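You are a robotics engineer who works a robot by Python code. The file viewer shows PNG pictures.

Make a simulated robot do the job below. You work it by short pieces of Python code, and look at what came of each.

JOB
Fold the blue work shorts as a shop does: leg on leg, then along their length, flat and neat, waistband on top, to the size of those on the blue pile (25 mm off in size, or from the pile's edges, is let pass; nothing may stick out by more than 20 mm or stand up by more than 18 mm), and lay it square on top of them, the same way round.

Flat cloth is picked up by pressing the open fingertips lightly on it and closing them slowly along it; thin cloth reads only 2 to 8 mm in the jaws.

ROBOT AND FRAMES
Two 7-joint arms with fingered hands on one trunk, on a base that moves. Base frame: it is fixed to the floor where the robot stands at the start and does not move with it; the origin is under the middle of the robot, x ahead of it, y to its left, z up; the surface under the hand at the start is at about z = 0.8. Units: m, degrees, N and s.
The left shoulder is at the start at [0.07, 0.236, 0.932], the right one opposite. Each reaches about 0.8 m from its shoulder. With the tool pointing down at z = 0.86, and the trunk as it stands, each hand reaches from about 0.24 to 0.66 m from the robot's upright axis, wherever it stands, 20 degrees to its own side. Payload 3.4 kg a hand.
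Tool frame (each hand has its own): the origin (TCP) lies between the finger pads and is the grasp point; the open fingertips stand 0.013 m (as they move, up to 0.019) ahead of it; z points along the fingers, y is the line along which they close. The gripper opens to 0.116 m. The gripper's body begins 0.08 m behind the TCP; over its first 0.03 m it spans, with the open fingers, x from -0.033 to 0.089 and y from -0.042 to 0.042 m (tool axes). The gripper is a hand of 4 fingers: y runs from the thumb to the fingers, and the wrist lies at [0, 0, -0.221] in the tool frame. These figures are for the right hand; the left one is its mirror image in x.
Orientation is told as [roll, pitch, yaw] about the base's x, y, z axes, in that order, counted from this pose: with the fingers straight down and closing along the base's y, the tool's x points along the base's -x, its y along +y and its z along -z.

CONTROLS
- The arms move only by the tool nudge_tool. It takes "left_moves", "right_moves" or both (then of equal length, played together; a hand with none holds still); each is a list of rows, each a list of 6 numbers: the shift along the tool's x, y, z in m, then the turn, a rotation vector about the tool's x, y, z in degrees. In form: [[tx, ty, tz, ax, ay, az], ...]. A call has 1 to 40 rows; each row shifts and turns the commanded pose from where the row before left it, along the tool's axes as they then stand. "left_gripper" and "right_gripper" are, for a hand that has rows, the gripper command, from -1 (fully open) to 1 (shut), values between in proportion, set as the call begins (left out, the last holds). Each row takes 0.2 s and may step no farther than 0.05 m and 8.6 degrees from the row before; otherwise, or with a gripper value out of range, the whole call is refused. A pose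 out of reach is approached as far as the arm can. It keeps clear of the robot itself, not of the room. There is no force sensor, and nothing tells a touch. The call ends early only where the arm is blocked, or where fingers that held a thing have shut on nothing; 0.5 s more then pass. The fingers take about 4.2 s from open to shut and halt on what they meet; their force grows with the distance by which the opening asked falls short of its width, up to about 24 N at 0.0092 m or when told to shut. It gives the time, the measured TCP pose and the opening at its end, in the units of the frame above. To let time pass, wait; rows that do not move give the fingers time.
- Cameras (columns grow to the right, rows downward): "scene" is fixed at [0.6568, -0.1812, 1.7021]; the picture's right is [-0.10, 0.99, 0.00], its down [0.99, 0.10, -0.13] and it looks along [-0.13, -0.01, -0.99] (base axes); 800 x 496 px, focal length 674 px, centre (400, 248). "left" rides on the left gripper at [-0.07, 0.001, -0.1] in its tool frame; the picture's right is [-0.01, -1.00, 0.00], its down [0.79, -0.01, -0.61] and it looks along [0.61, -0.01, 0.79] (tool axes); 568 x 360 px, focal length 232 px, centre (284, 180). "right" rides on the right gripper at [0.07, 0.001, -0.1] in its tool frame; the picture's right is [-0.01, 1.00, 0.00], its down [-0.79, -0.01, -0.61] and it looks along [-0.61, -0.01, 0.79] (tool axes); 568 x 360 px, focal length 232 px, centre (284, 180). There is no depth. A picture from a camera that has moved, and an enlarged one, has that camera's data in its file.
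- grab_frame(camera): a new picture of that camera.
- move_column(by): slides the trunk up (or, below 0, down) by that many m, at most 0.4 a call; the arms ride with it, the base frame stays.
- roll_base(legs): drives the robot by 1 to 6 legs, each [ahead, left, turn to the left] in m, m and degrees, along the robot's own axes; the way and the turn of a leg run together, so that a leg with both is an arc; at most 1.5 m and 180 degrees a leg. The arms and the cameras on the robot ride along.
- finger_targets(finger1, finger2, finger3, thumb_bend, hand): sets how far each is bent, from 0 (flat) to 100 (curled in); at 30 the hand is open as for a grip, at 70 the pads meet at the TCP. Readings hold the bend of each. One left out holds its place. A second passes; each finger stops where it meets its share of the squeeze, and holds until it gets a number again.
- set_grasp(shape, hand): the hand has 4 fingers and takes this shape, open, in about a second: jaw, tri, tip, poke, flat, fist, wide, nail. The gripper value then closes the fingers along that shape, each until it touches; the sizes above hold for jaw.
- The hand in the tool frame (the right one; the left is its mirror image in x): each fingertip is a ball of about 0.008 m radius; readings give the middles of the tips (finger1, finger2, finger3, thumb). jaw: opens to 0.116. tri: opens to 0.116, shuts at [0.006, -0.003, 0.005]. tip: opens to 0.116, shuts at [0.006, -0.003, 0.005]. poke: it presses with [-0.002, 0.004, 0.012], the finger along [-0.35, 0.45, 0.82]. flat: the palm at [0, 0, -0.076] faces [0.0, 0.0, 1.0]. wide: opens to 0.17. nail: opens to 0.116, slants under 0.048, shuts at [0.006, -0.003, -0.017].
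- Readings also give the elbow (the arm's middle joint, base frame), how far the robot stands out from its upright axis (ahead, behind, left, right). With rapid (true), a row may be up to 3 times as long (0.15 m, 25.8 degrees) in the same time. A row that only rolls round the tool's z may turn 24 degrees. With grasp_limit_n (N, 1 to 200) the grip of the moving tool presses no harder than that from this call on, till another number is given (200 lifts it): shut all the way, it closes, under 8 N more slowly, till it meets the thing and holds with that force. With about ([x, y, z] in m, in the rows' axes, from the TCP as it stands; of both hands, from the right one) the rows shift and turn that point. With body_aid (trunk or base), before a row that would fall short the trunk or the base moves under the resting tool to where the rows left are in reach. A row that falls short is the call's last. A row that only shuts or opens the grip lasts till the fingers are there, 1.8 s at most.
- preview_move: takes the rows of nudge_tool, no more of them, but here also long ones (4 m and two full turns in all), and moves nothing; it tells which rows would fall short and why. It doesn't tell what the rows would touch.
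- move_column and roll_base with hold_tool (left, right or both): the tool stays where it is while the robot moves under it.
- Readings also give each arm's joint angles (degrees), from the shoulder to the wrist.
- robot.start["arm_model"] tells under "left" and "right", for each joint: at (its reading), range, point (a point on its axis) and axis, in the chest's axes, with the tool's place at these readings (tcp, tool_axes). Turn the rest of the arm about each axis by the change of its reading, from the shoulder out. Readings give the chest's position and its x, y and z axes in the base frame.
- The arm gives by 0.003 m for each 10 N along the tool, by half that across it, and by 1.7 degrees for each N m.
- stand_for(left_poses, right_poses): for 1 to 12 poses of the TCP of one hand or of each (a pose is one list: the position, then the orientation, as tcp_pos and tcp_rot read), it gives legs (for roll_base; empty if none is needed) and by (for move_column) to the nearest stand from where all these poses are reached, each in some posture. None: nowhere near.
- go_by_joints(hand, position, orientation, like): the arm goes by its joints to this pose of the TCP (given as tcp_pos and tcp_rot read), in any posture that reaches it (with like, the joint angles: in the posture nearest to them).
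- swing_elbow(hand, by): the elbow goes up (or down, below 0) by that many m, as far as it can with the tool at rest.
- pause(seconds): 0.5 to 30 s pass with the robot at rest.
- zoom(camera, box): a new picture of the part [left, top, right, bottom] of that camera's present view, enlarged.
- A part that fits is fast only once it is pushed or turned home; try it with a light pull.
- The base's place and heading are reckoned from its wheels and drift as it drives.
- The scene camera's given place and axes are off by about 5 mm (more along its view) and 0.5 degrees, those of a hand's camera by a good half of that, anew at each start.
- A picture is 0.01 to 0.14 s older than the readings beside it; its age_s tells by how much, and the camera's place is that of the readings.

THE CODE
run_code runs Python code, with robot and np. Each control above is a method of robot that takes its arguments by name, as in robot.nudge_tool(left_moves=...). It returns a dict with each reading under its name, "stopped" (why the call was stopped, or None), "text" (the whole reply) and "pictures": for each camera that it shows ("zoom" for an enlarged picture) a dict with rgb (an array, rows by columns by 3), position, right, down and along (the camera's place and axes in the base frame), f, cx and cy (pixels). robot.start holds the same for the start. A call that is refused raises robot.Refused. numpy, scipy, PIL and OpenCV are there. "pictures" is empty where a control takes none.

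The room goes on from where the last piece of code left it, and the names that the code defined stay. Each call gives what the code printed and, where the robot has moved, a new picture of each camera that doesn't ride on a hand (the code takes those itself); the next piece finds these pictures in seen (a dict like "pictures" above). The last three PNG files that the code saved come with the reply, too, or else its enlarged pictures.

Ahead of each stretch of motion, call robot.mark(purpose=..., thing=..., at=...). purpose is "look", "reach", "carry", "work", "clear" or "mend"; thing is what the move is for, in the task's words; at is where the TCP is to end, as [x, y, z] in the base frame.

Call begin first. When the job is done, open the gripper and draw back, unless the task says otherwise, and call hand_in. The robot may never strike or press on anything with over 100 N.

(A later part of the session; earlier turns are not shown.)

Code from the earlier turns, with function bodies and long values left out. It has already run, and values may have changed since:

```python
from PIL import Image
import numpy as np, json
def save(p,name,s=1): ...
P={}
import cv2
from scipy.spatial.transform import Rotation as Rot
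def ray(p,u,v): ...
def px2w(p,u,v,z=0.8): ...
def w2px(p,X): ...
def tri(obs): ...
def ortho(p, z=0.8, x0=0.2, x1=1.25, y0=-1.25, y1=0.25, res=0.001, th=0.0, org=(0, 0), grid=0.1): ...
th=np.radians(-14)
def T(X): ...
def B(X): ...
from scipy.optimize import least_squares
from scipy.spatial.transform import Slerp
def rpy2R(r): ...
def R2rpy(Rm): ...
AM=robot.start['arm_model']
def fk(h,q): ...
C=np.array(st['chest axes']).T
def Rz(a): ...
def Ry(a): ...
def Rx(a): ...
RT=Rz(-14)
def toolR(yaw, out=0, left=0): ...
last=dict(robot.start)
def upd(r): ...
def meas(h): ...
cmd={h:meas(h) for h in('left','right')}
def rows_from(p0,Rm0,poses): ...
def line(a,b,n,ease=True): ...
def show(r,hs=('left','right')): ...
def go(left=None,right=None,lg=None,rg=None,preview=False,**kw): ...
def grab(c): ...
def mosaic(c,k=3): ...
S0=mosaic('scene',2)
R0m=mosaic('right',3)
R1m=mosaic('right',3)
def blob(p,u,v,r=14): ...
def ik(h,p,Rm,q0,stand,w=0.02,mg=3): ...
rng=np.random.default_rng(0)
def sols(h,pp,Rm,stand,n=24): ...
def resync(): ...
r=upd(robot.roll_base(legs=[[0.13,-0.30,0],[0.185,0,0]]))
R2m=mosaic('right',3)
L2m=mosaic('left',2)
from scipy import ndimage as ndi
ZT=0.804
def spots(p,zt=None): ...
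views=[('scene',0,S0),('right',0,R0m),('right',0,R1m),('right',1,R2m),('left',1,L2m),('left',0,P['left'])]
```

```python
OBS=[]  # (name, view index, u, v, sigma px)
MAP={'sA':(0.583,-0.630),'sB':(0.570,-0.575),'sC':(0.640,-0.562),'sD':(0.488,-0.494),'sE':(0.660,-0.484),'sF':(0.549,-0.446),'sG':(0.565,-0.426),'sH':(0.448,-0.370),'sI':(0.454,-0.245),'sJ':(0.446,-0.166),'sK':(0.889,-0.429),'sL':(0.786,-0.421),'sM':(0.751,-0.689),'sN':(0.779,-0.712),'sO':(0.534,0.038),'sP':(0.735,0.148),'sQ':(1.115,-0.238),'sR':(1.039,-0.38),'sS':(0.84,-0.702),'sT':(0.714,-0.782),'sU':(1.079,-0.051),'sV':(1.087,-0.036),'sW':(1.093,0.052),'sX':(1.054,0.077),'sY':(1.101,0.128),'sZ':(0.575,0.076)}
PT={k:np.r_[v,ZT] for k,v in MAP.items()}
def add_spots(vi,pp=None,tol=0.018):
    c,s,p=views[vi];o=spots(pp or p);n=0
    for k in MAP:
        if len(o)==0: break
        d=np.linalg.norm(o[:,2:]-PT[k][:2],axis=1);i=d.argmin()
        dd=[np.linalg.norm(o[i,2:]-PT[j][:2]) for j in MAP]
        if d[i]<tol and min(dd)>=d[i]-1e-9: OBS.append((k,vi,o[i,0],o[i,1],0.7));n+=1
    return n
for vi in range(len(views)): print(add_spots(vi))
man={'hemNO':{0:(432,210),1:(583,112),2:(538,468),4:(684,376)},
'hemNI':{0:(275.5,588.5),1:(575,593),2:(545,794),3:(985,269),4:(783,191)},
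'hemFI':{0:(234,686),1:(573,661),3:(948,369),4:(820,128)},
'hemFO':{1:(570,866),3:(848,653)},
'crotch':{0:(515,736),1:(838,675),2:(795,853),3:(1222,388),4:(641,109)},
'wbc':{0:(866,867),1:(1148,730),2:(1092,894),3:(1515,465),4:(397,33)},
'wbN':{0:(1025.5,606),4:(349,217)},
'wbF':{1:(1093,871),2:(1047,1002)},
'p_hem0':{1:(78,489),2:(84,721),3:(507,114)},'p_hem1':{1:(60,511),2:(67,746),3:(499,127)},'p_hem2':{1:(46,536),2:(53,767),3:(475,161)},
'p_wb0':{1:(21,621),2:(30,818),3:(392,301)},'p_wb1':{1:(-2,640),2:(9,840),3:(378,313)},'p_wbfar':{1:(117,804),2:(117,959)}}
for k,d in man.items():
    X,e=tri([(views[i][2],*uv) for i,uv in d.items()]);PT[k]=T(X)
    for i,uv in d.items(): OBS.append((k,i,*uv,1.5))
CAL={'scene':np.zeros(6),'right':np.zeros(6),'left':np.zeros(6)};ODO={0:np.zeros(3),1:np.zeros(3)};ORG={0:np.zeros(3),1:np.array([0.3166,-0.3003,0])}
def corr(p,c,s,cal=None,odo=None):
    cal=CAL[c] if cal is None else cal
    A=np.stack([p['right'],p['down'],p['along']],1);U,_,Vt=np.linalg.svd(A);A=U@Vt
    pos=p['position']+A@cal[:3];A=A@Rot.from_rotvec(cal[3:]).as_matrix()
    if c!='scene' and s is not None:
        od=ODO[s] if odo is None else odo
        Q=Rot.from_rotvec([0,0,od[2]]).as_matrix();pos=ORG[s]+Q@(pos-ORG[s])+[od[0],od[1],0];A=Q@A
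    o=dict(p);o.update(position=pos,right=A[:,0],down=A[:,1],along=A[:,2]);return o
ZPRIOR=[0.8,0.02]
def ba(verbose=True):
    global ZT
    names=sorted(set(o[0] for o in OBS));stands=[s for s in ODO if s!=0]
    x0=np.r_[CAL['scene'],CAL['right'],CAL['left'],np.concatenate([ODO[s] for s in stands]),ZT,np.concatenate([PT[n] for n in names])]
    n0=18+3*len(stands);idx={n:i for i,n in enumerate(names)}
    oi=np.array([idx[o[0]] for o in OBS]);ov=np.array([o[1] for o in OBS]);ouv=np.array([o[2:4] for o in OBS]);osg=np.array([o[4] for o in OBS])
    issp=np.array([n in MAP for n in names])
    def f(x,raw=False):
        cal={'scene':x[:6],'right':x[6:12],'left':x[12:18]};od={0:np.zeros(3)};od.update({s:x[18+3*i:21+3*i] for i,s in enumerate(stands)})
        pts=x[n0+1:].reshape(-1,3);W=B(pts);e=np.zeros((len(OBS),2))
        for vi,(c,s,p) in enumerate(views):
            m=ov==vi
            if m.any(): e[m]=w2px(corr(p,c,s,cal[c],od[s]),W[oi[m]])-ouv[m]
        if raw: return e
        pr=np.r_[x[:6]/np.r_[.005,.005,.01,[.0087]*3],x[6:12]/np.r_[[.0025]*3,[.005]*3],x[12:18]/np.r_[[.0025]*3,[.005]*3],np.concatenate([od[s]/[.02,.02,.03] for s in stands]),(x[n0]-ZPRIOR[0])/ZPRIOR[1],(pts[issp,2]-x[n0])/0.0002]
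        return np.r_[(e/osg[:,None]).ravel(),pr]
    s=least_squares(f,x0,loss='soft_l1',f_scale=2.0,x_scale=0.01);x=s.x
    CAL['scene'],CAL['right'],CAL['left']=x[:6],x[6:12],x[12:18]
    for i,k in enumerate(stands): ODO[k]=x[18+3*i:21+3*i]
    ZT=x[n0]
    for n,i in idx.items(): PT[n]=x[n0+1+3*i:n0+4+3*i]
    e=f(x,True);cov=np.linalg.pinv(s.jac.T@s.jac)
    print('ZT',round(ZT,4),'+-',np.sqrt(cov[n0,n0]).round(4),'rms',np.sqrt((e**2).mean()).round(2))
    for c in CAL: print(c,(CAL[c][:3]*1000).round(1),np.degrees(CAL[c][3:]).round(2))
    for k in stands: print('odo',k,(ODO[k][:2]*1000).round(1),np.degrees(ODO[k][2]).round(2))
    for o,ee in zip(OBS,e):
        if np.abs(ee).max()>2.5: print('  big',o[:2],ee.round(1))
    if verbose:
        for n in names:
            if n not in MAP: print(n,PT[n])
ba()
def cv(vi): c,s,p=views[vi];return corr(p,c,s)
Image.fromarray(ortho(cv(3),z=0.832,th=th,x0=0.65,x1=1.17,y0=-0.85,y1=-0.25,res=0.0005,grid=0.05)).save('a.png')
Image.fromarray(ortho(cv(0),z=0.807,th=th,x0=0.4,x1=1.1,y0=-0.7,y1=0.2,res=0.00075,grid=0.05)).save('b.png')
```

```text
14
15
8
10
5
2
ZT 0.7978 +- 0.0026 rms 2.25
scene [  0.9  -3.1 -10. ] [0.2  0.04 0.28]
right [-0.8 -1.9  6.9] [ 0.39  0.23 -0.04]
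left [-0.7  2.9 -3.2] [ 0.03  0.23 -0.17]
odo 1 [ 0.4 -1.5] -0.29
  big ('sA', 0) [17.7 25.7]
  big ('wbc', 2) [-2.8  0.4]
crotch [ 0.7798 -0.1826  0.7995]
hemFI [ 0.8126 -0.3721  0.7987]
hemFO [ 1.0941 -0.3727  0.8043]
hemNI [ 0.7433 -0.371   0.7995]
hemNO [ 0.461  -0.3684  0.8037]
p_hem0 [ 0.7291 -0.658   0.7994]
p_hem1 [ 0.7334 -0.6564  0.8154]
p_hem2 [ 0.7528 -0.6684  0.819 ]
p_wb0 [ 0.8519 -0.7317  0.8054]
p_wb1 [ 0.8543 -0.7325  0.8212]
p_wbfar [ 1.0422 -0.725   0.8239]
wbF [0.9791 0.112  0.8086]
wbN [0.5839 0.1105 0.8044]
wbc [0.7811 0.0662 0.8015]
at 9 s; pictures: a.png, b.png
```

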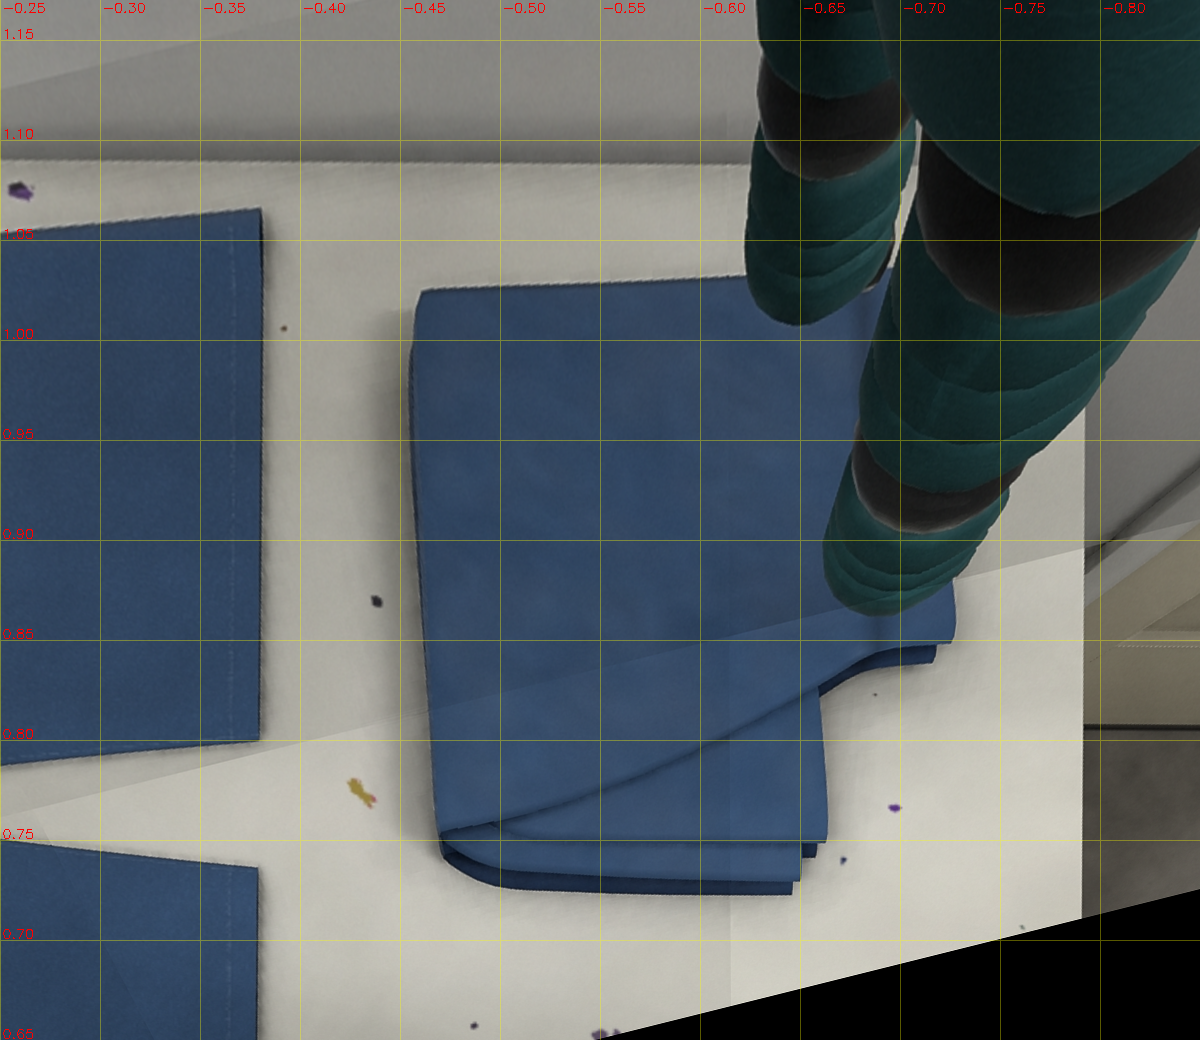

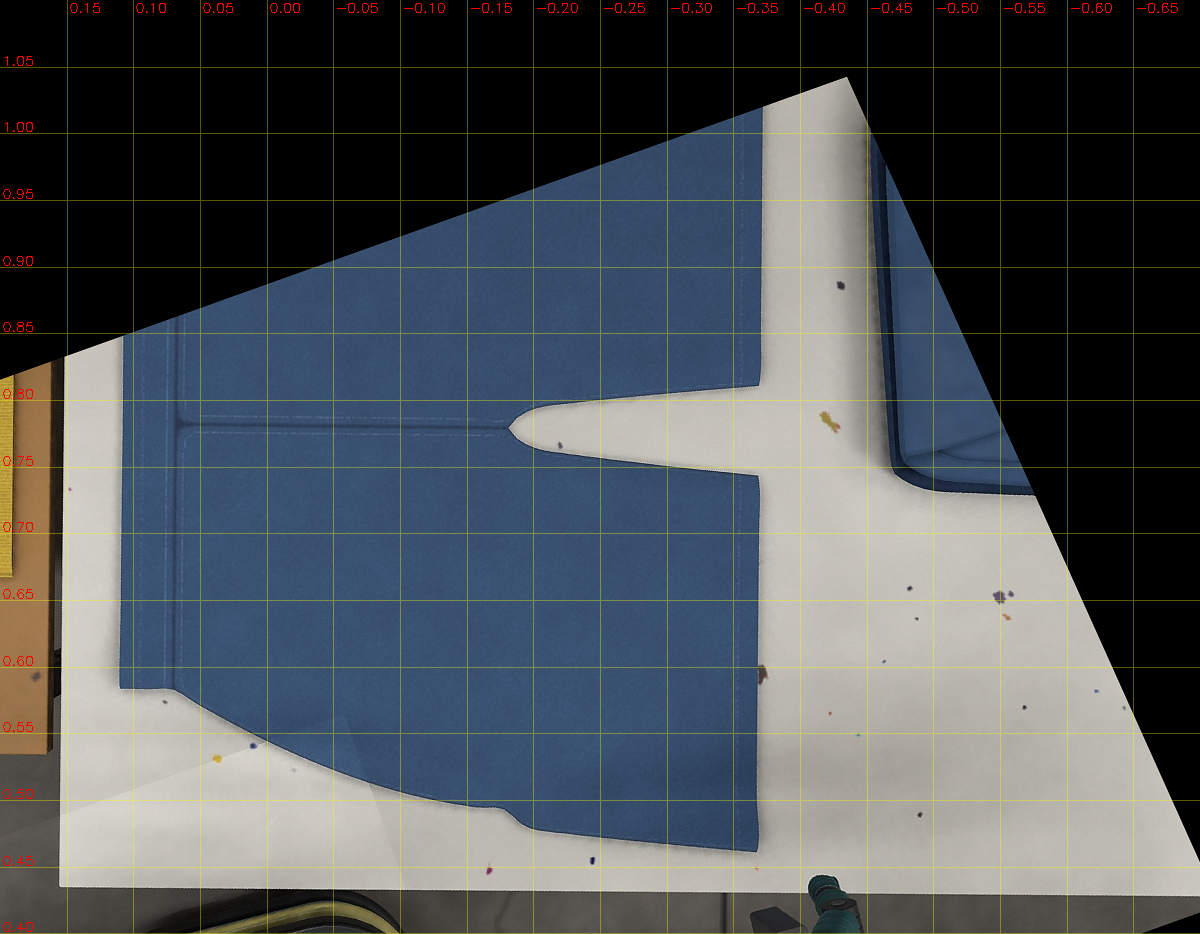

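```python
OBS=[o for o in OBS if o[:2]!=('sA',0)];ba(False)
def stand():
    b=last['robot x, y, heading'];t=T([b[0],b[1],0]);return (t[0],t[1],b[2]+14,last['chest position'][2])
preR=(B([1.04,-0.343,0.88]),toolR(90));preL=(B([0.93,0.082,0.88]),toolR(90))
pl=line(cmd['left'],preL,16);pr=line(cmd['right'],preR,16)
r=go(left=pl,right=pr,preview=True)
qr=np.array(last['right_joint angles'])
for like in ([80,33,-81,53,81,-87,-146],[80,33,-81,53,-99,87,34]):
  for tg in ([1.04,-0.343,0.90],[0.92,-0.38,1.0]):
    q,e,el=ik('right',B(tg),toolR(90),np.array(like,float),stand());print(q.round(),e,el)
    s=stand();Cb=Rz(s[2]-14);o=B([s[0],s[1],s[3]])
    for t in np.linspace(0,1,7):
        a,b,pts=fk('right',qr+(q-qr)*t);print('   ',T(o+Cb@a).round(2),(RT.T@Cb@b)[:,2].round(2))
```

```text
ZT 0.798 +- 0.0026 rms 0.46
scene [ 4.4 -1.  -9.3] [ 0.34 -0.19  0.3 ]
right [-1.5 -2.   6.4] [ 0.37  0.26 -0.05]
left [-0.5  3.3 -3.1] [ 0.03  0.25 -0.17]
odo 1 [ 0.5 -1.6] -0.29
  big ('wbc', 2) [-2.9  0.4]
right hand would fall short: row 15, 16 (row 15: joint 1, 2 at its end (1 is at the shoulder); short by 0.009 m and 1.0 degrees; another posture of the arm reaches the last pose; with body_aid the robot looks for a place from which the rows are in reach)
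left fingertips at the last pose, as now bent (base frame): [[0.862, -0.11, 0.875], [0.853, -0.147, 0.875], [0.981, -0.179, 0.875], [0.991, -0.142, 0.875]]
right fingertips at the last pose, as now bent (base frame): [[0.86, -0.586, 0.876], [0.869, -0.549, 0.876], [0.997, -0.581, 0.876], [0.988, -0.618, 0.876]]
[  87.   39.  -79.   62.   83.  -97. -142.] 0.0031646844210300243 [ 0.7839 -0.5047  1.0876]
    [ 0.7  -0.46  1.16] [ 0. -0. -1.]
    [ 0.77 -0.5   1.14] [ 0.06  0.27 -0.96]
    [ 0.84 -0.51  1.1 ] [ 0.06  0.43 -0.9 ]
    [ 0.9  -0.49  1.03] [ 0.01  0.49 -0.87]
    [ 0.95 -0.44  0.97] [-0.06  0.44 -0.9 ]
    [ 0.99 -0.39  0.92] [-0.08  0.27 -0.96]
    [ 1.03 -0.35  0.91] [ 0.01  0.   -1.  ]
[  94.   60.  -71.   99.   95. -111. -125.] 0.010328777497447709 [ 0.7337 -0.5952  1.1124]
    [ 0.7  -0.46  1.16] [ 0. -0. -1.]
    [ 0.74 -0.49  1.14] [ 0.02  0.15 -0.99]
    [ 0.78 -0.5   1.11] [ 0.02  0.26 -0.97]
    [ 0.81 -0.49  1.07] [-0.02  0.3  -0.95]
    [ 0.85 -0.46  1.04] [-0.05  0.28 -0.96]
    [ 0.88 -0.42  1.02] [-0.05  0.17 -0.98]
    [ 0.91 -0.38  1.01] [ 0.01  0.   -1.  ]
[ 87.  39. -79.  62. -97.  97.  38.] 0.0031398515879467875 [ 0.7839 -0.5046  1.0875]
    [ 0.7  -0.46  1.16] [ 0. -0. -1.]
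    [ 0.92 -0.53  1.21] [ 0.73  0.14 -0.67]
    [ 1.05 -0.61  1.28] [ 1.    0.01 -0.06]
    [ 1.1  -0.56  1.31] [0.89 0.21 0.4 ]
    [ 1.1  -0.37  1.23] [0.59 0.75 0.28]
    [ 1.05 -0.26  1.03] [ 0.2   0.85 -0.48]
    [ 1.03 -0.35  0.91] [ 0.01  0.   -1.  ]
[ 94.  60. -71.  99. -85. 111.  55.] 0.010321639570990035 [ 0.7338 -0.5951  1.1124]
    [ 0.7  -0.46  1.16] [ 0. -0. -1.]
    [ 0.9  -0.49  1.21] [ 0.75  0.14 -0.65]
    [ 0.99 -0.52  1.33] [0.98 0.17 0.06]
    [ 0.97 -0.45  1.4 ] [0.7  0.49 0.52]
    [ 0.91 -0.32  1.31] [0.23 0.94 0.27]
    [ 0.88 -0.27  1.12] [-0.04  0.84 -0.54]
    [ 0.91 -0.38  1.01] [ 0.01  0.   -1.  ]
at 9 s; pictures: scene
```

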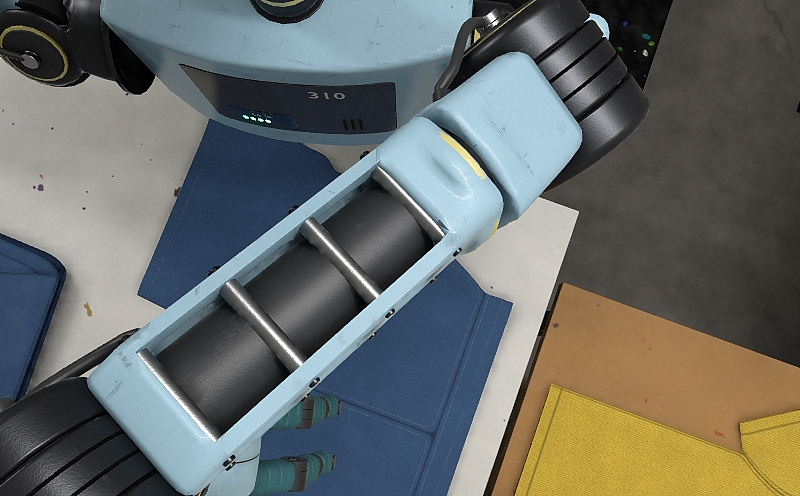

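```python
robot.mark(purpose='reach',thing='far hem corner and far waistband corner of the shorts',at=list(map(float,B([1.047,-0.345,0.82]))))
tg=B([1.0,-0.352,0.94])
q,e,el=ik('right',tg,toolR(90),np.array([85,40,-78,62,83,-97,-142.]),stand());print(q,e)
r=upd(robot.go_by_joints(hand='right',position=list(map(float,tg)),orientation=list(map(float,R2rpy(toolR(90)))),like=list(map(float,q))))
cmd['right']=(tg,toolR(90));show(r)
R3m=mosaic('right',2)
preR=(B([1.047,-0.345,0.86]),toolR(90));preL=(B([0.932,0.083,0.86]),toolR(90))
pl=line(cmd['left'],preL,16);pr=line(cmd['right'],preR,16)
rr=go(left=pl,right=pr,preview=True)
if 'every row' in rr['text']:
    r=go(left=pl,right=pr,lg=-0.05,rg=-0.05)
    print(last['left_fingertips'],last['right_fingertips'])
    R4m=mosaic('right',2);L4m=mosaic('left',2)
    save(R3m,'a.png');save(R4m,'b.png');save(L4m,'c.png')
```

```text
[  89.0185   46.5693  -75.2689   77.2182   85.7558 -102.8169 -135.1917] 0.004330238126126787
t 12.3 stopped None
left T [ 0.7752 -0.1012  1.2384] err mm [ 1.4  0.2 -0.4] rot err [-0.   0.1 -0. ] open 0.116 bend [30.0, 30.0, 30.0, 30.0] q [157.2, -4.5, -132.4, 52.4, -14.7, 108.1, -48.5] elbow [0.5188 0.0191 1.34  ]
right T [ 1.0001 -0.3522  0.9399] err mm [ 0.1 -0.2 -0.1] rot err [ 0.1 -0.  -0.1] open 0.116 bend [30.0, 30.0, 30.0, 30.0] q [86.7, 42.9, -72.4, 72.6, 82.8, -103.7, -136.8] elbow [ 0.7615 -0.5326  1.094 ]
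base T [ 0.3799 -0.2148] 14.8 chest [0.3198, -0.3033, 1.0978] [0.0029, -0.0012, 1.0]
every row is in reach
left fingertips at the last pose, as now bent (base frame): [[0.865, -0.11, 0.855], [0.856, -0.146, 0.855], [0.984, -0.178, 0.855], [0.993, -0.141, 0.855]]
right fingertips at the last pose, as now bent (base frame): [[0.864, -0.591, 0.855], [0.873, -0.554, 0.855], [1.001, -0.586, 0.855], [0.992, -0.623, 0.855]]
t 16.8 stopped None
left T [0.932  0.0837 0.8599] err mm [ 0.   0.7 -0.1] rot err [ 0.1 -0.1 -0.1] open 0.0604 bend [49.0, 49.0, 49.0, 49.0] q [104.5, 14.3, -125.3, 53.4, -59.2, 74.4, 15.8] elbow [0.635  0.1398 1.149 ]
right T [ 1.0469 -0.3447  0.8602] err mm [-0.1  0.3  0.2] rot err [ 0.   0.  -0.1] open 0.06 bend [49.0, 49.0, 49.0, 49.0] q [81.7, 33.1, -75.4, 53.2, 78.3, -93.6, -146.5] elbow [ 0.7741 -0.4882  1.07  ]
base T [ 0.3798 -0.2148] 14.8 chest [0.3208, -0.3025, 1.0976] [0.0038, -0.0005, 1.0]
[[-0.0187, 0.0377, 0.0053], [0.0191, 0.038, 0.0057], [0.0195, -0.0373, 0.0047], [-0.0196, -0.0395, 0.0052]] [[0.0184, 0.0381, 0.0037], [-0.019, 0.0384, 0.0039], [-0.0195, -0.0383, 0.0039], [0.0191, -0.0377, 0.0048]]
at 17 s; pictures: scene, a.png, b.png, c.png
```

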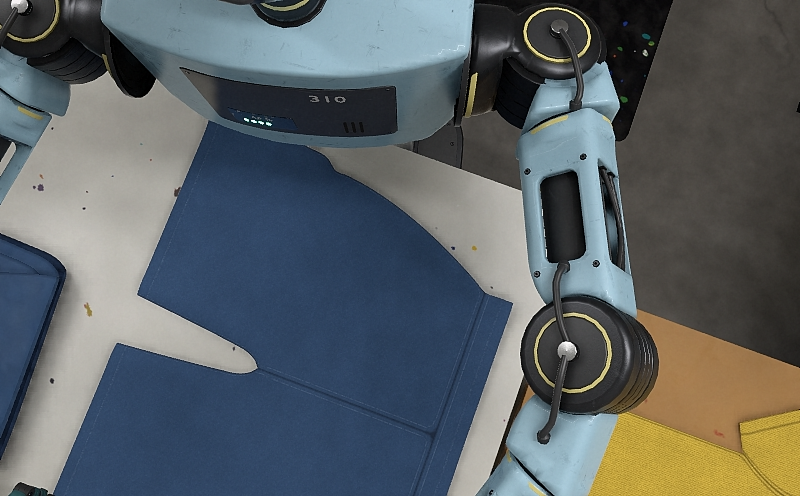

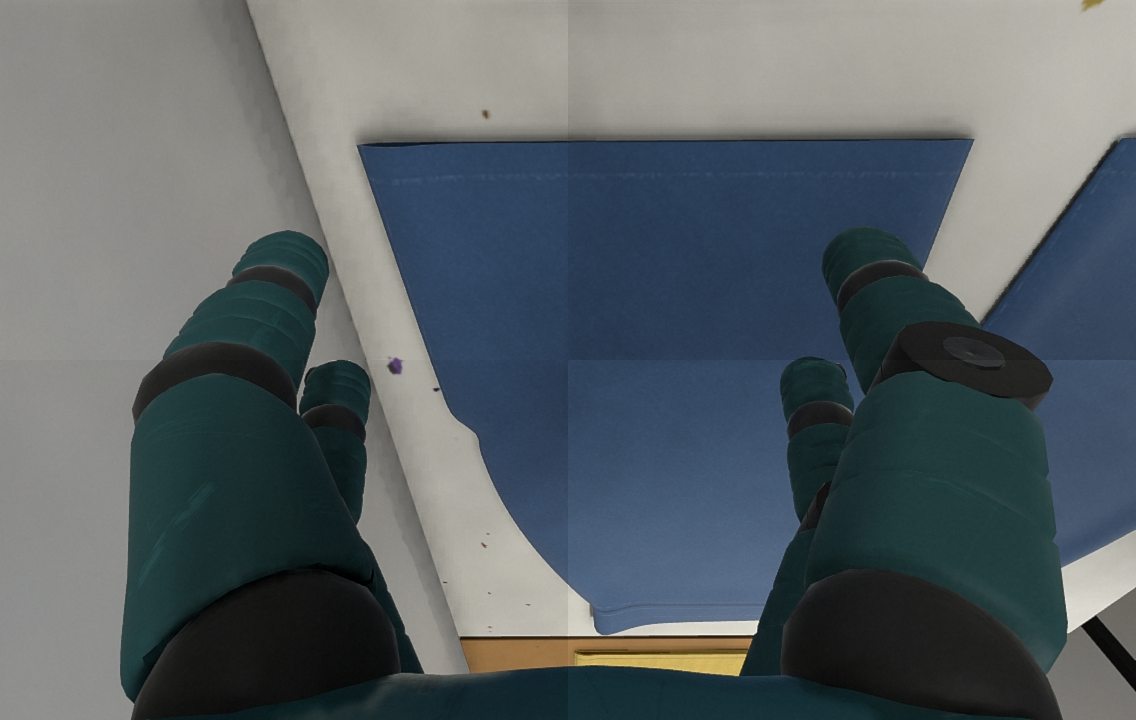

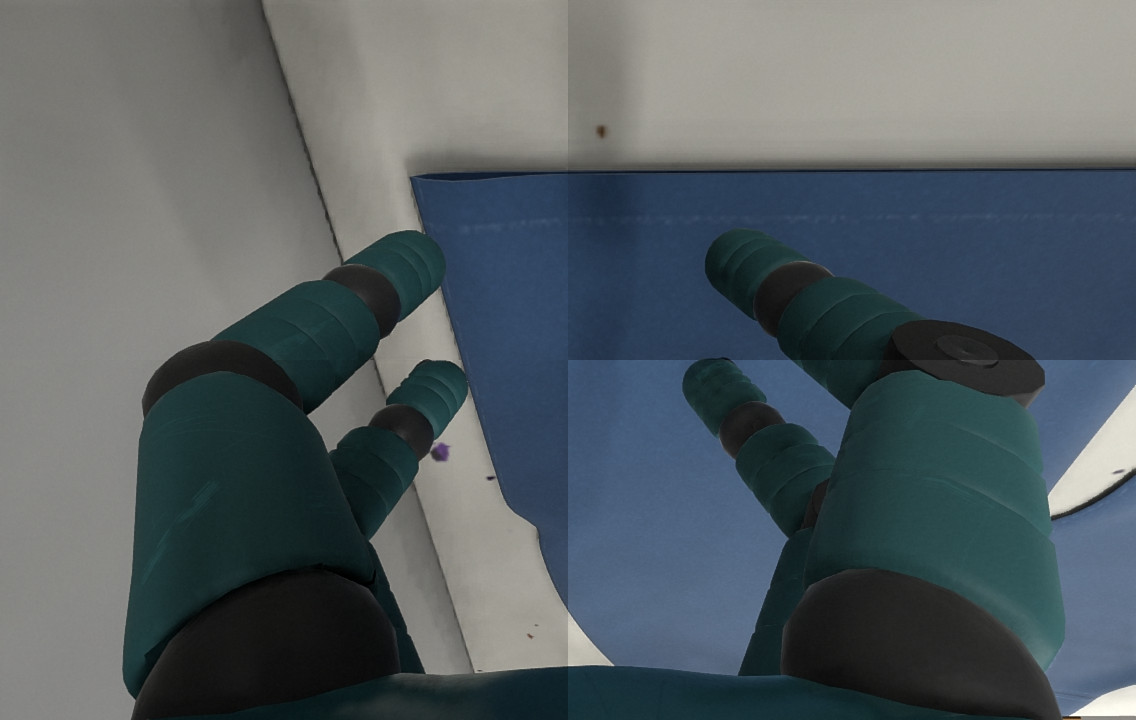

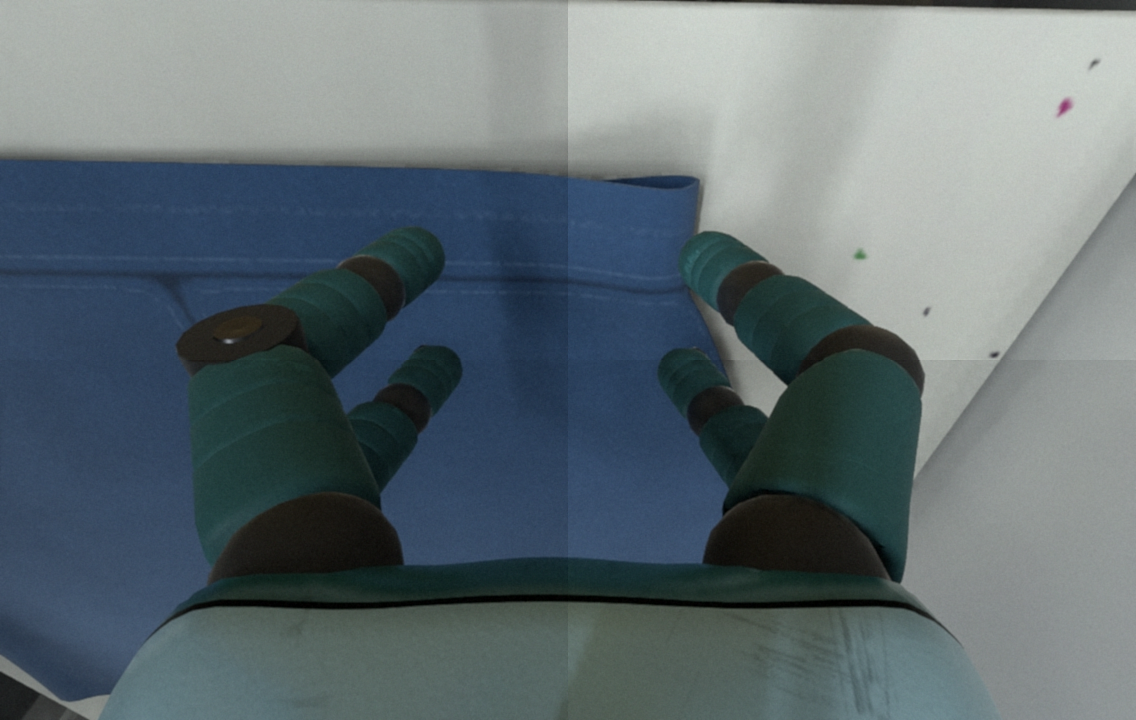

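```python
views+= [('right',1,R3m),('right',1,R4m),('left',1,L4m)]
def addobs(k,vi,u,v,sg=1.5,sp=False,r=12):
    if sp: u,v=blob(views[vi][2],u,v,r);sg=0.8
    OBS.append((k,vi,u,v,sg))
    if k not in PT:
        PT[k]=T(px2w(cv(vi),u,v,ZT))
        if sp: MAP[k]=tuple(PT[k][:2])
addobs('sR',6,486,114,sp=True);addobs('sQ',6,395,366,sp=True,r=16);addobs('sR',7,601,131,sp=True,r=14)
addobs('hemFO',6,358,145);addobs('hemFO',7,411,177);addobs('hemFI',6,973,139)
addobs('sV',6,484,545,sp=True,r=6);addobs('sV',7,531,635,sp=True,r=6)
for u,v in [(1094,64),(1064,106),(860,254),(927,311),(994,354)]: print(T(px2w(cv(8),u,v,ZT)))
print({k:PT[k] for k in ['sU','sV','sW','sX','sY']})
addobs('sX',8,860,254,sp=True);addobs('sW',8,927,311,sp=True,r=9);addobs('sY',8,1064,106,sp=True,r=16)
addobs('wbF',8,699,181,sg=2.5);addobs('wbF',6,598,632,sg=3)
```

```text
[1.0949 0.135  0.798 ]
[1.0932 0.1236 0.798 ]
[1.0477 0.073  0.798 ]
[1.0856 0.0477 0.798 ]
[1.1263 0.0256 0.798 ]
{'sU': array([ 1.0724, -0.0553,  0.798 ]), 'sV': array([ 1.0774, -0.0371,  0.798 ]), 'sW': array([1.0827, 0.0495, 0.798 ]), 'sX': array([1.0452, 0.0744, 0.798 ]), 'sY': array([1.0906, 0.1253, 0.798 ])}
at 17 s; pictures: none, as the robot has not moved
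```

```python
ba()
def tips(h,pose=None,op=None):
    p,Rm=pose or meas(h);f=np.array(last[h+'_fingertips'])
    return p+f@Rm.T
def draw(p,pts,col=(255,0,0),r=4,im=None):
    im=p['rgb'].copy() if im is None else im
    for X in pts:
        u,v=w2px(p,X);cv2.circle(im,(int(u),int(v)),r,col,1)
    return im
for h,vi,n in(('right',7,'a.png'),('left',8,'b.png')):
    t=tips(h);im=draw(cv(vi),t,(255,255,0),r=28);t[:,2]=ZT+0.003;im=draw(cv(vi),t,im=im);Image.fromarray(im).save(n)
    print(T(t))
```

```text
ZT 0.7976 +- 0.0024 rms 0.52
scene [ 3.7  0.1 -8.9] [ 0.26 -0.21  0.28]
right [-2.2 -0.5  8.5] [ 0.33  0.28 -0.05]
left [-0.3  1.1 -4.3] [ 0.06  0.28 -0.16]
odo 1 [ 0.3 -1.6] -0.28
  big ('wbc', 2) [-2.9  0.3]
crotch [ 0.7823 -0.1829  0.7995]
hemFI [ 0.8147 -0.3721  0.7999]
hemFO [ 1.0974 -0.3737  0.8037]
hemNI [ 0.7459 -0.3714  0.7994]
hemNO [ 0.4636 -0.3689  0.8035]
p_hem0 [ 0.732  -0.6585  0.7991]
p_hem1 [ 0.7363 -0.6568  0.8151]
p_hem2 [ 0.7556 -0.6689  0.8186]
p_wb0 [ 0.8548 -0.732   0.8051]
p_wb1 [ 0.8571 -0.7329  0.8209]
p_wbfar [ 1.0445 -0.7249  0.824 ]
wbF [0.9764 0.1072 0.8124]
wbN [0.5865 0.1098 0.8045]
wbc [0.7833 0.0657 0.8018]
[[ 1.0087 -0.363   0.8006]
 [ 1.0085 -0.3256  0.8006]
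 [ 1.0852 -0.3252  0.8006]
 [ 1.0845 -0.3638  0.8006]]
[[0.8944 0.1024 0.8006]
 [0.894  0.0646 0.8006]
 [0.9693 0.0641 0.8006]
 [0.9716 0.1032 0.8006]]
at 17 s; pictures: a.png, b.png
```

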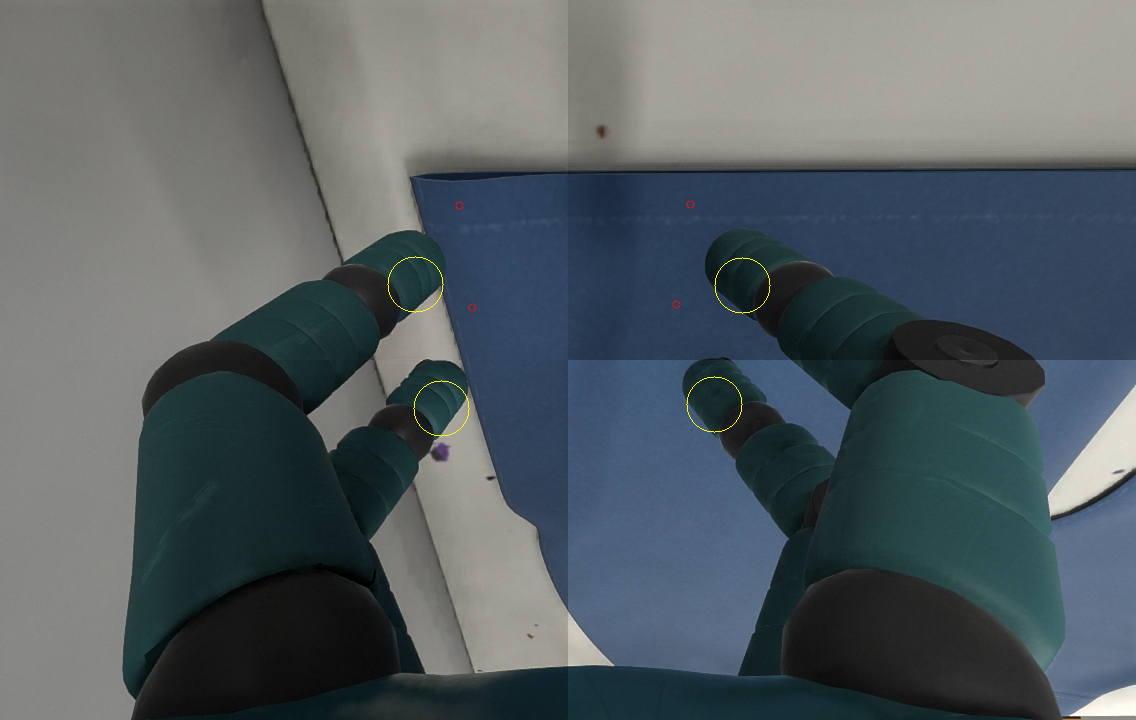

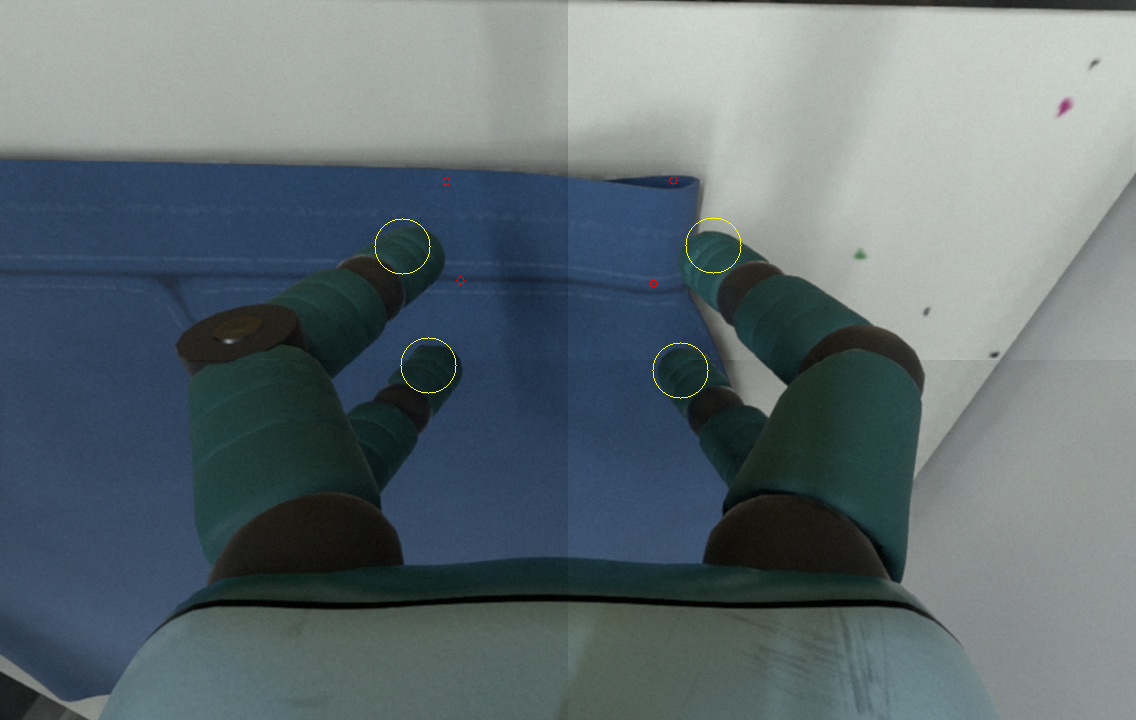

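```python
def to_true(X,s):
    od=ODO[s];Q=Rot.from_rotvec([0,0,od[2]]).as_matrix();return ORG[s]+(np.asarray(X)-ORG[s])@Q.T+[od[0],od[1],0]
def to_rob(X,s):
    od=ODO[s];Q=Rot.from_rotvec([0,0,od[2]]).as_matrix();return ORG[s]+(np.asarray(X)-[od[0],od[1],0]-ORG[s])@Q
for h,vi,n in(('right',7,'a.png'),('left',8,'b.png')):
    t=to_true(tips(h),1);print(w2px(cv(vi),t).round(0));im=draw(cv(vi),t,(255,255,0),r=28);t[:,2]=ZT+0.003;im=draw(cv(vi),t,im=im);Image.fromarray(im).save(n)
for k in ['hemFO','wbF','hemNO','wbN','crotch','wbc']: print(k,T(to_rob(B(PT[k]),1)))
pr_=corr(R4m,'right',None);pl_=corr(L4m,'left',None)
print('hem side edge',[T(px2w(pr_,*a,z=0.803)) for a in [(411,177),(440,280),(467,385),(503,495)]])
print('wb side edge',[T(px2w(pl_,*a,z=0.807)) for a in [(699,181),(695,235),(690,292),(725,370),(450,168)]])
```

```text
[[747. 268.]
 [717. 392.]
 [438. 396.]
 [412. 265.]]
[[415. 261.]
 [437. 376.]
 [685. 381.]
 [719. 262.]]
hemFO [ 1.0975 -0.3687  0.8037]
wbF [0.9742 0.1116 0.8124]
hemNO [ 0.4637 -0.367   0.8035]
wbN [0.5843 0.1124 0.8045]
crotch [ 0.7814 -0.1794  0.7995]
wbc [0.7813 0.0692 0.8018]
hem side edge [array([ 1.0976, -0.3686,  0.803 ]), array([ 1.0948, -0.3331,  0.803 ]), array([ 1.0919, -0.2842,  0.803 ]), array([ 1.0836, -0.21  ,  0.803 ])]
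wb side edge [array([0.9763, 0.1094, 0.807 ]), array([0.9783, 0.0909, 0.807 ]), array([0.9804, 0.0683, 0.807 ]), array([1.0021, 0.0305, 0.807 ]), array([0.8953, 0.1125, 0.807 ])]
at 17 s; pictures: a.png, b.png
```

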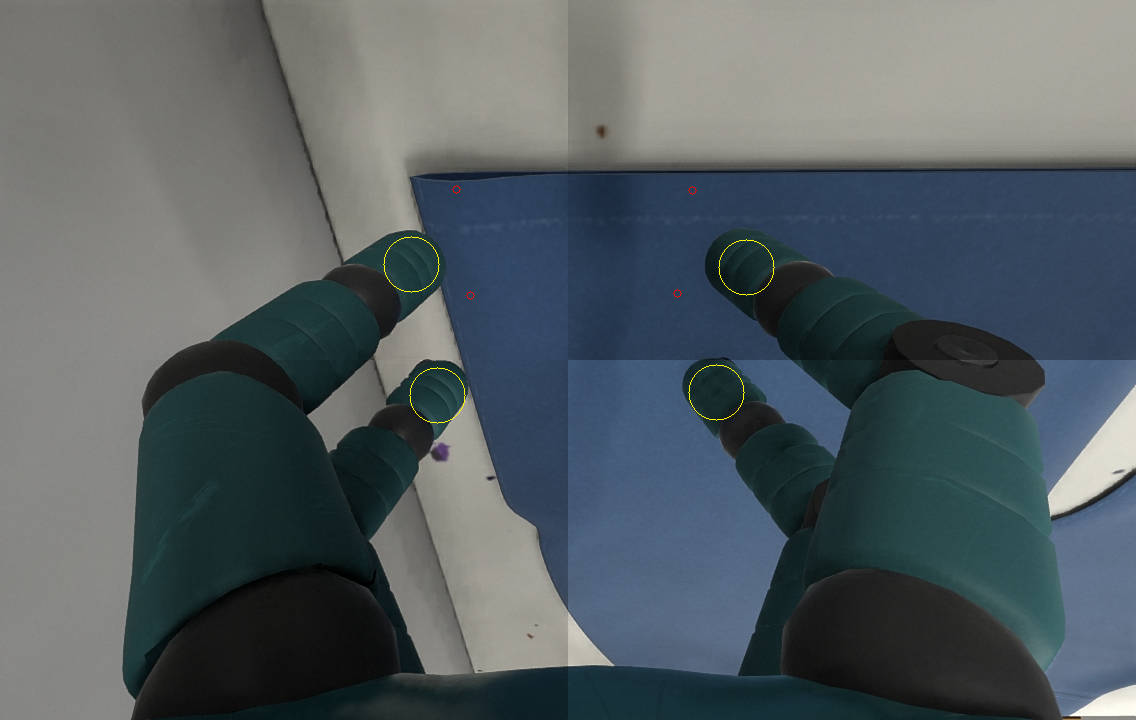

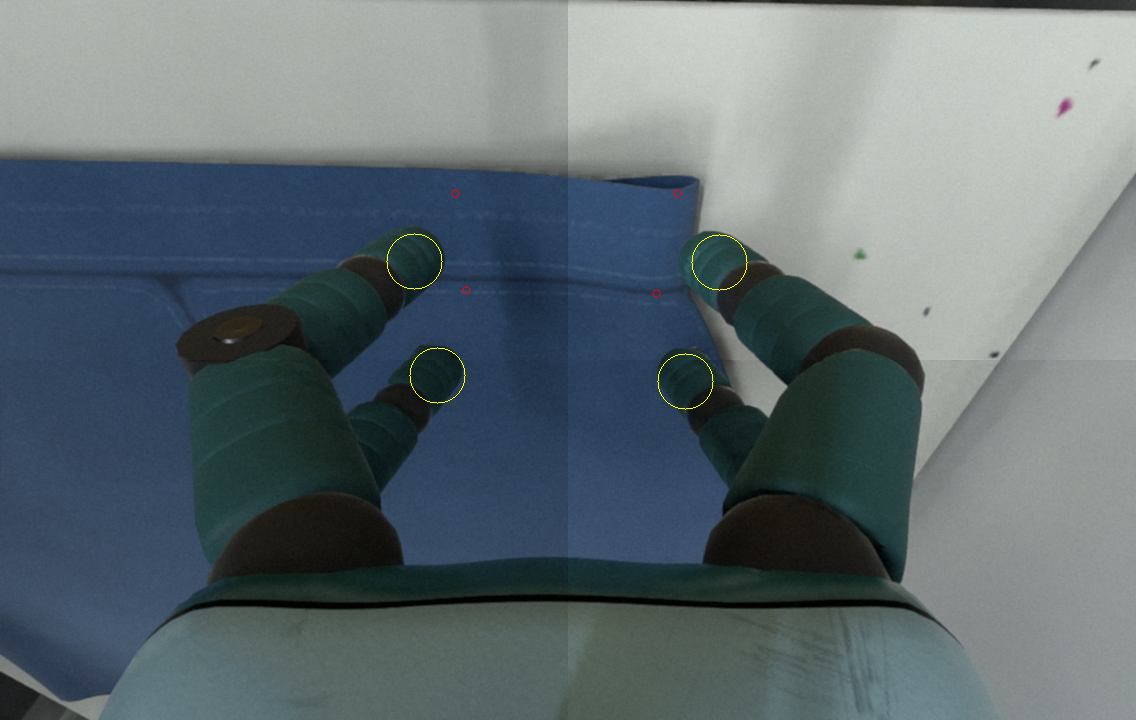

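```python
print('floor line',[T(px2w(cv(3),*a,z=0)) for a in [(0,152),(120,182),(240,212)]])
print('table far edge',[T(px2w(pr_,*a,z=ZT)) for a in [(262,2),(300,125),(340,255),(470,660)]])
print('table far edge',[T(px2w(pl_,*a,z=ZT)) for a in [(1135,175),(918,480)]])
Image.fromarray(ortho(cv(3),z=0.0,th=th,x0=0.6,x1=1.5,y0=-2.0,y1=-0.9,res=0.001,grid=0.05)).save('a.png')
# knuckle outline
for a in [(143,410),(200,346),(243,330),(322,280)]:
    d=ray(pr_,*a);p,Rm=meas('right');o=Rm.T@(pr_['position']-p);dd=Rm.T@d;t=(0.019-o[0])/dd[0];print(a,o+t*dd)
```

```text
floor line [array([ 1.1371, -1.7439,  0.    ]), array([ 1.1393, -1.5763,  0.    ]), array([ 1.1416, -1.4006,  0.    ])]
table far edge [array([ 1.1293, -0.412 ,  0.7976]), array([ 1.1297, -0.3825,  0.7976]), array([ 1.1303, -0.3405,  0.7976]), array([1.1313, 0.0118, 0.7976])]
table far edge [array([1.1298, 0.1104, 0.7976]), array([ 1.132 , -0.0547,  0.7976])]
(143, 410) [ 0.019  -0.0642 -0.0427]
(200, 346) [ 0.019  -0.066  -0.0266]
(243, 330) [ 0.019  -0.0613 -0.0216]
(322, 280) [ 0.019  -0.0551 -0.0022]
at 17 s; pictures: a.png
```

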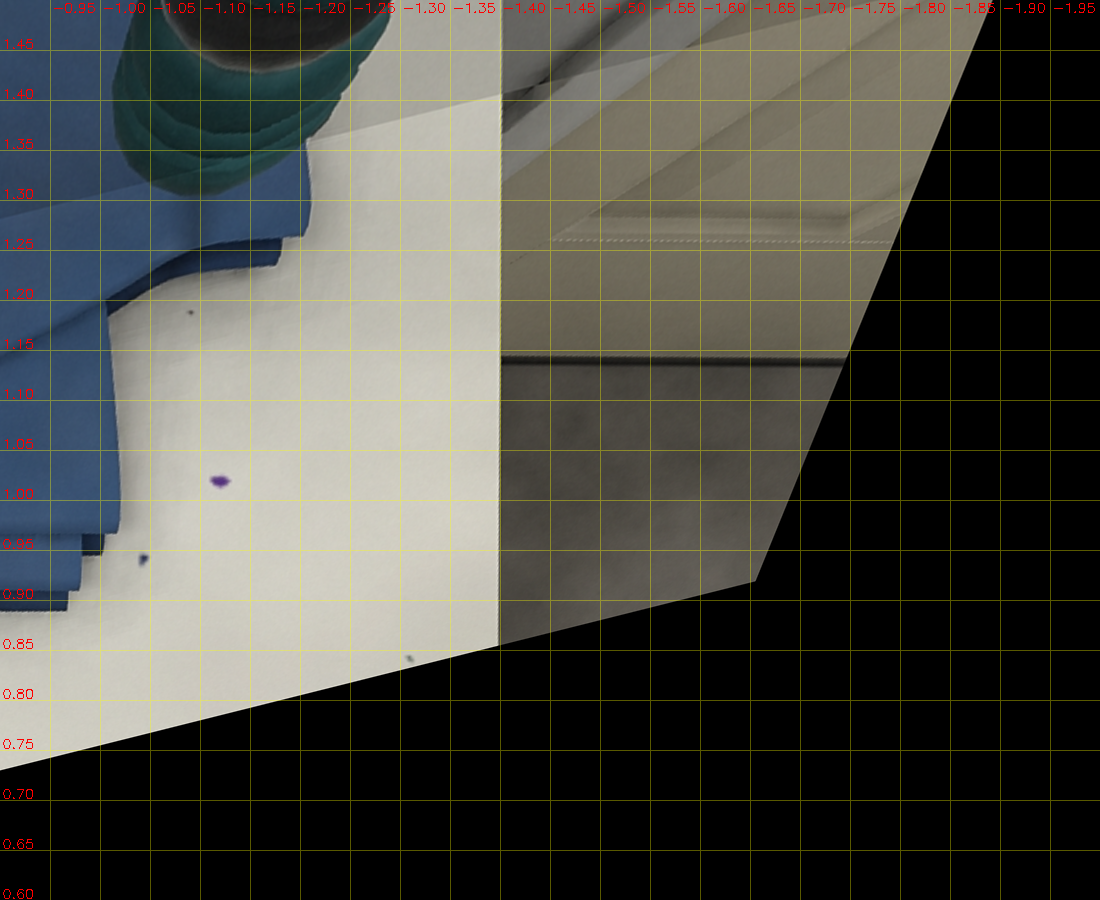

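```python
def P_(u,v,z,Rm): return (B([u,v,z]),Rm)
gR=P_(1.064,-0.341,0.814,toolR(90));gL=P_(0.948,0.085,0.814,toolR(90))
def down(h,g,n=6):
    a=cmd[h];out=[]
    for t in np.arange(1,n+1)/n:
        s=min(1,t*1.6);s=s*s*(3-2*s);zz=1-(1-t)**1.6
        p=a[0]+(g[0]-a[0])*[s,s,zz];out.append((p,Slerp([0,1],Rot.from_matrix([a[1],g[1]]))(s).as_matrix()))
    return out
r=go(left=down('left',gL),right=down('right',gR))
print(last['left_fingertips'],last['right_fingertips'])
save(grab('right'),'a.png',2);save(grab('left'),'b.png',2)
```

```text
t 18.5 stopped None
left T [0.9477 0.0859 0.8156] err mm [-0.3  0.9  1.6] rot err [-0.   0.  -0.1] open 0.0604 bend [49.0, 50.0, 49.0, 49.0] q [96.1, 8.9, -124.9, 40.7, -59.4, 73.4, 10.8] elbow [0.6491 0.1165 1.111 ]
right T [ 1.0643 -0.3407  0.8148] err mm [0.3 0.3 0.8] rot err [ 0.   0.1 -0.1] open 0.06 bend [49.0, 49.0, 49.0, 49.0] q [79.0, 25.5, -75.8, 38.7, 76.5, -88.0, -153.1] elbow [ 0.7778 -0.4533  1.055 ]
base T [ 0.3799 -0.2148] 14.8 chest [0.3205, -0.3025, 1.0977] [0.0034, -0.0005, 1.0]
[[-0.0187, 0.0377, 0.0053], [0.0191, 0.038, 0.0057], [0.0195, -0.0373, 0.0047], [-0.0196, -0.0395, 0.0052]] [[0.0184, 0.0381, 0.0037], [-0.019, 0.0384, 0.0039], [-0.0195, -0.0383, 0.0039], [0.0191, -0.0377, 0.0048]]
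at 19 s; pictures: scene, a.png, b.png
```

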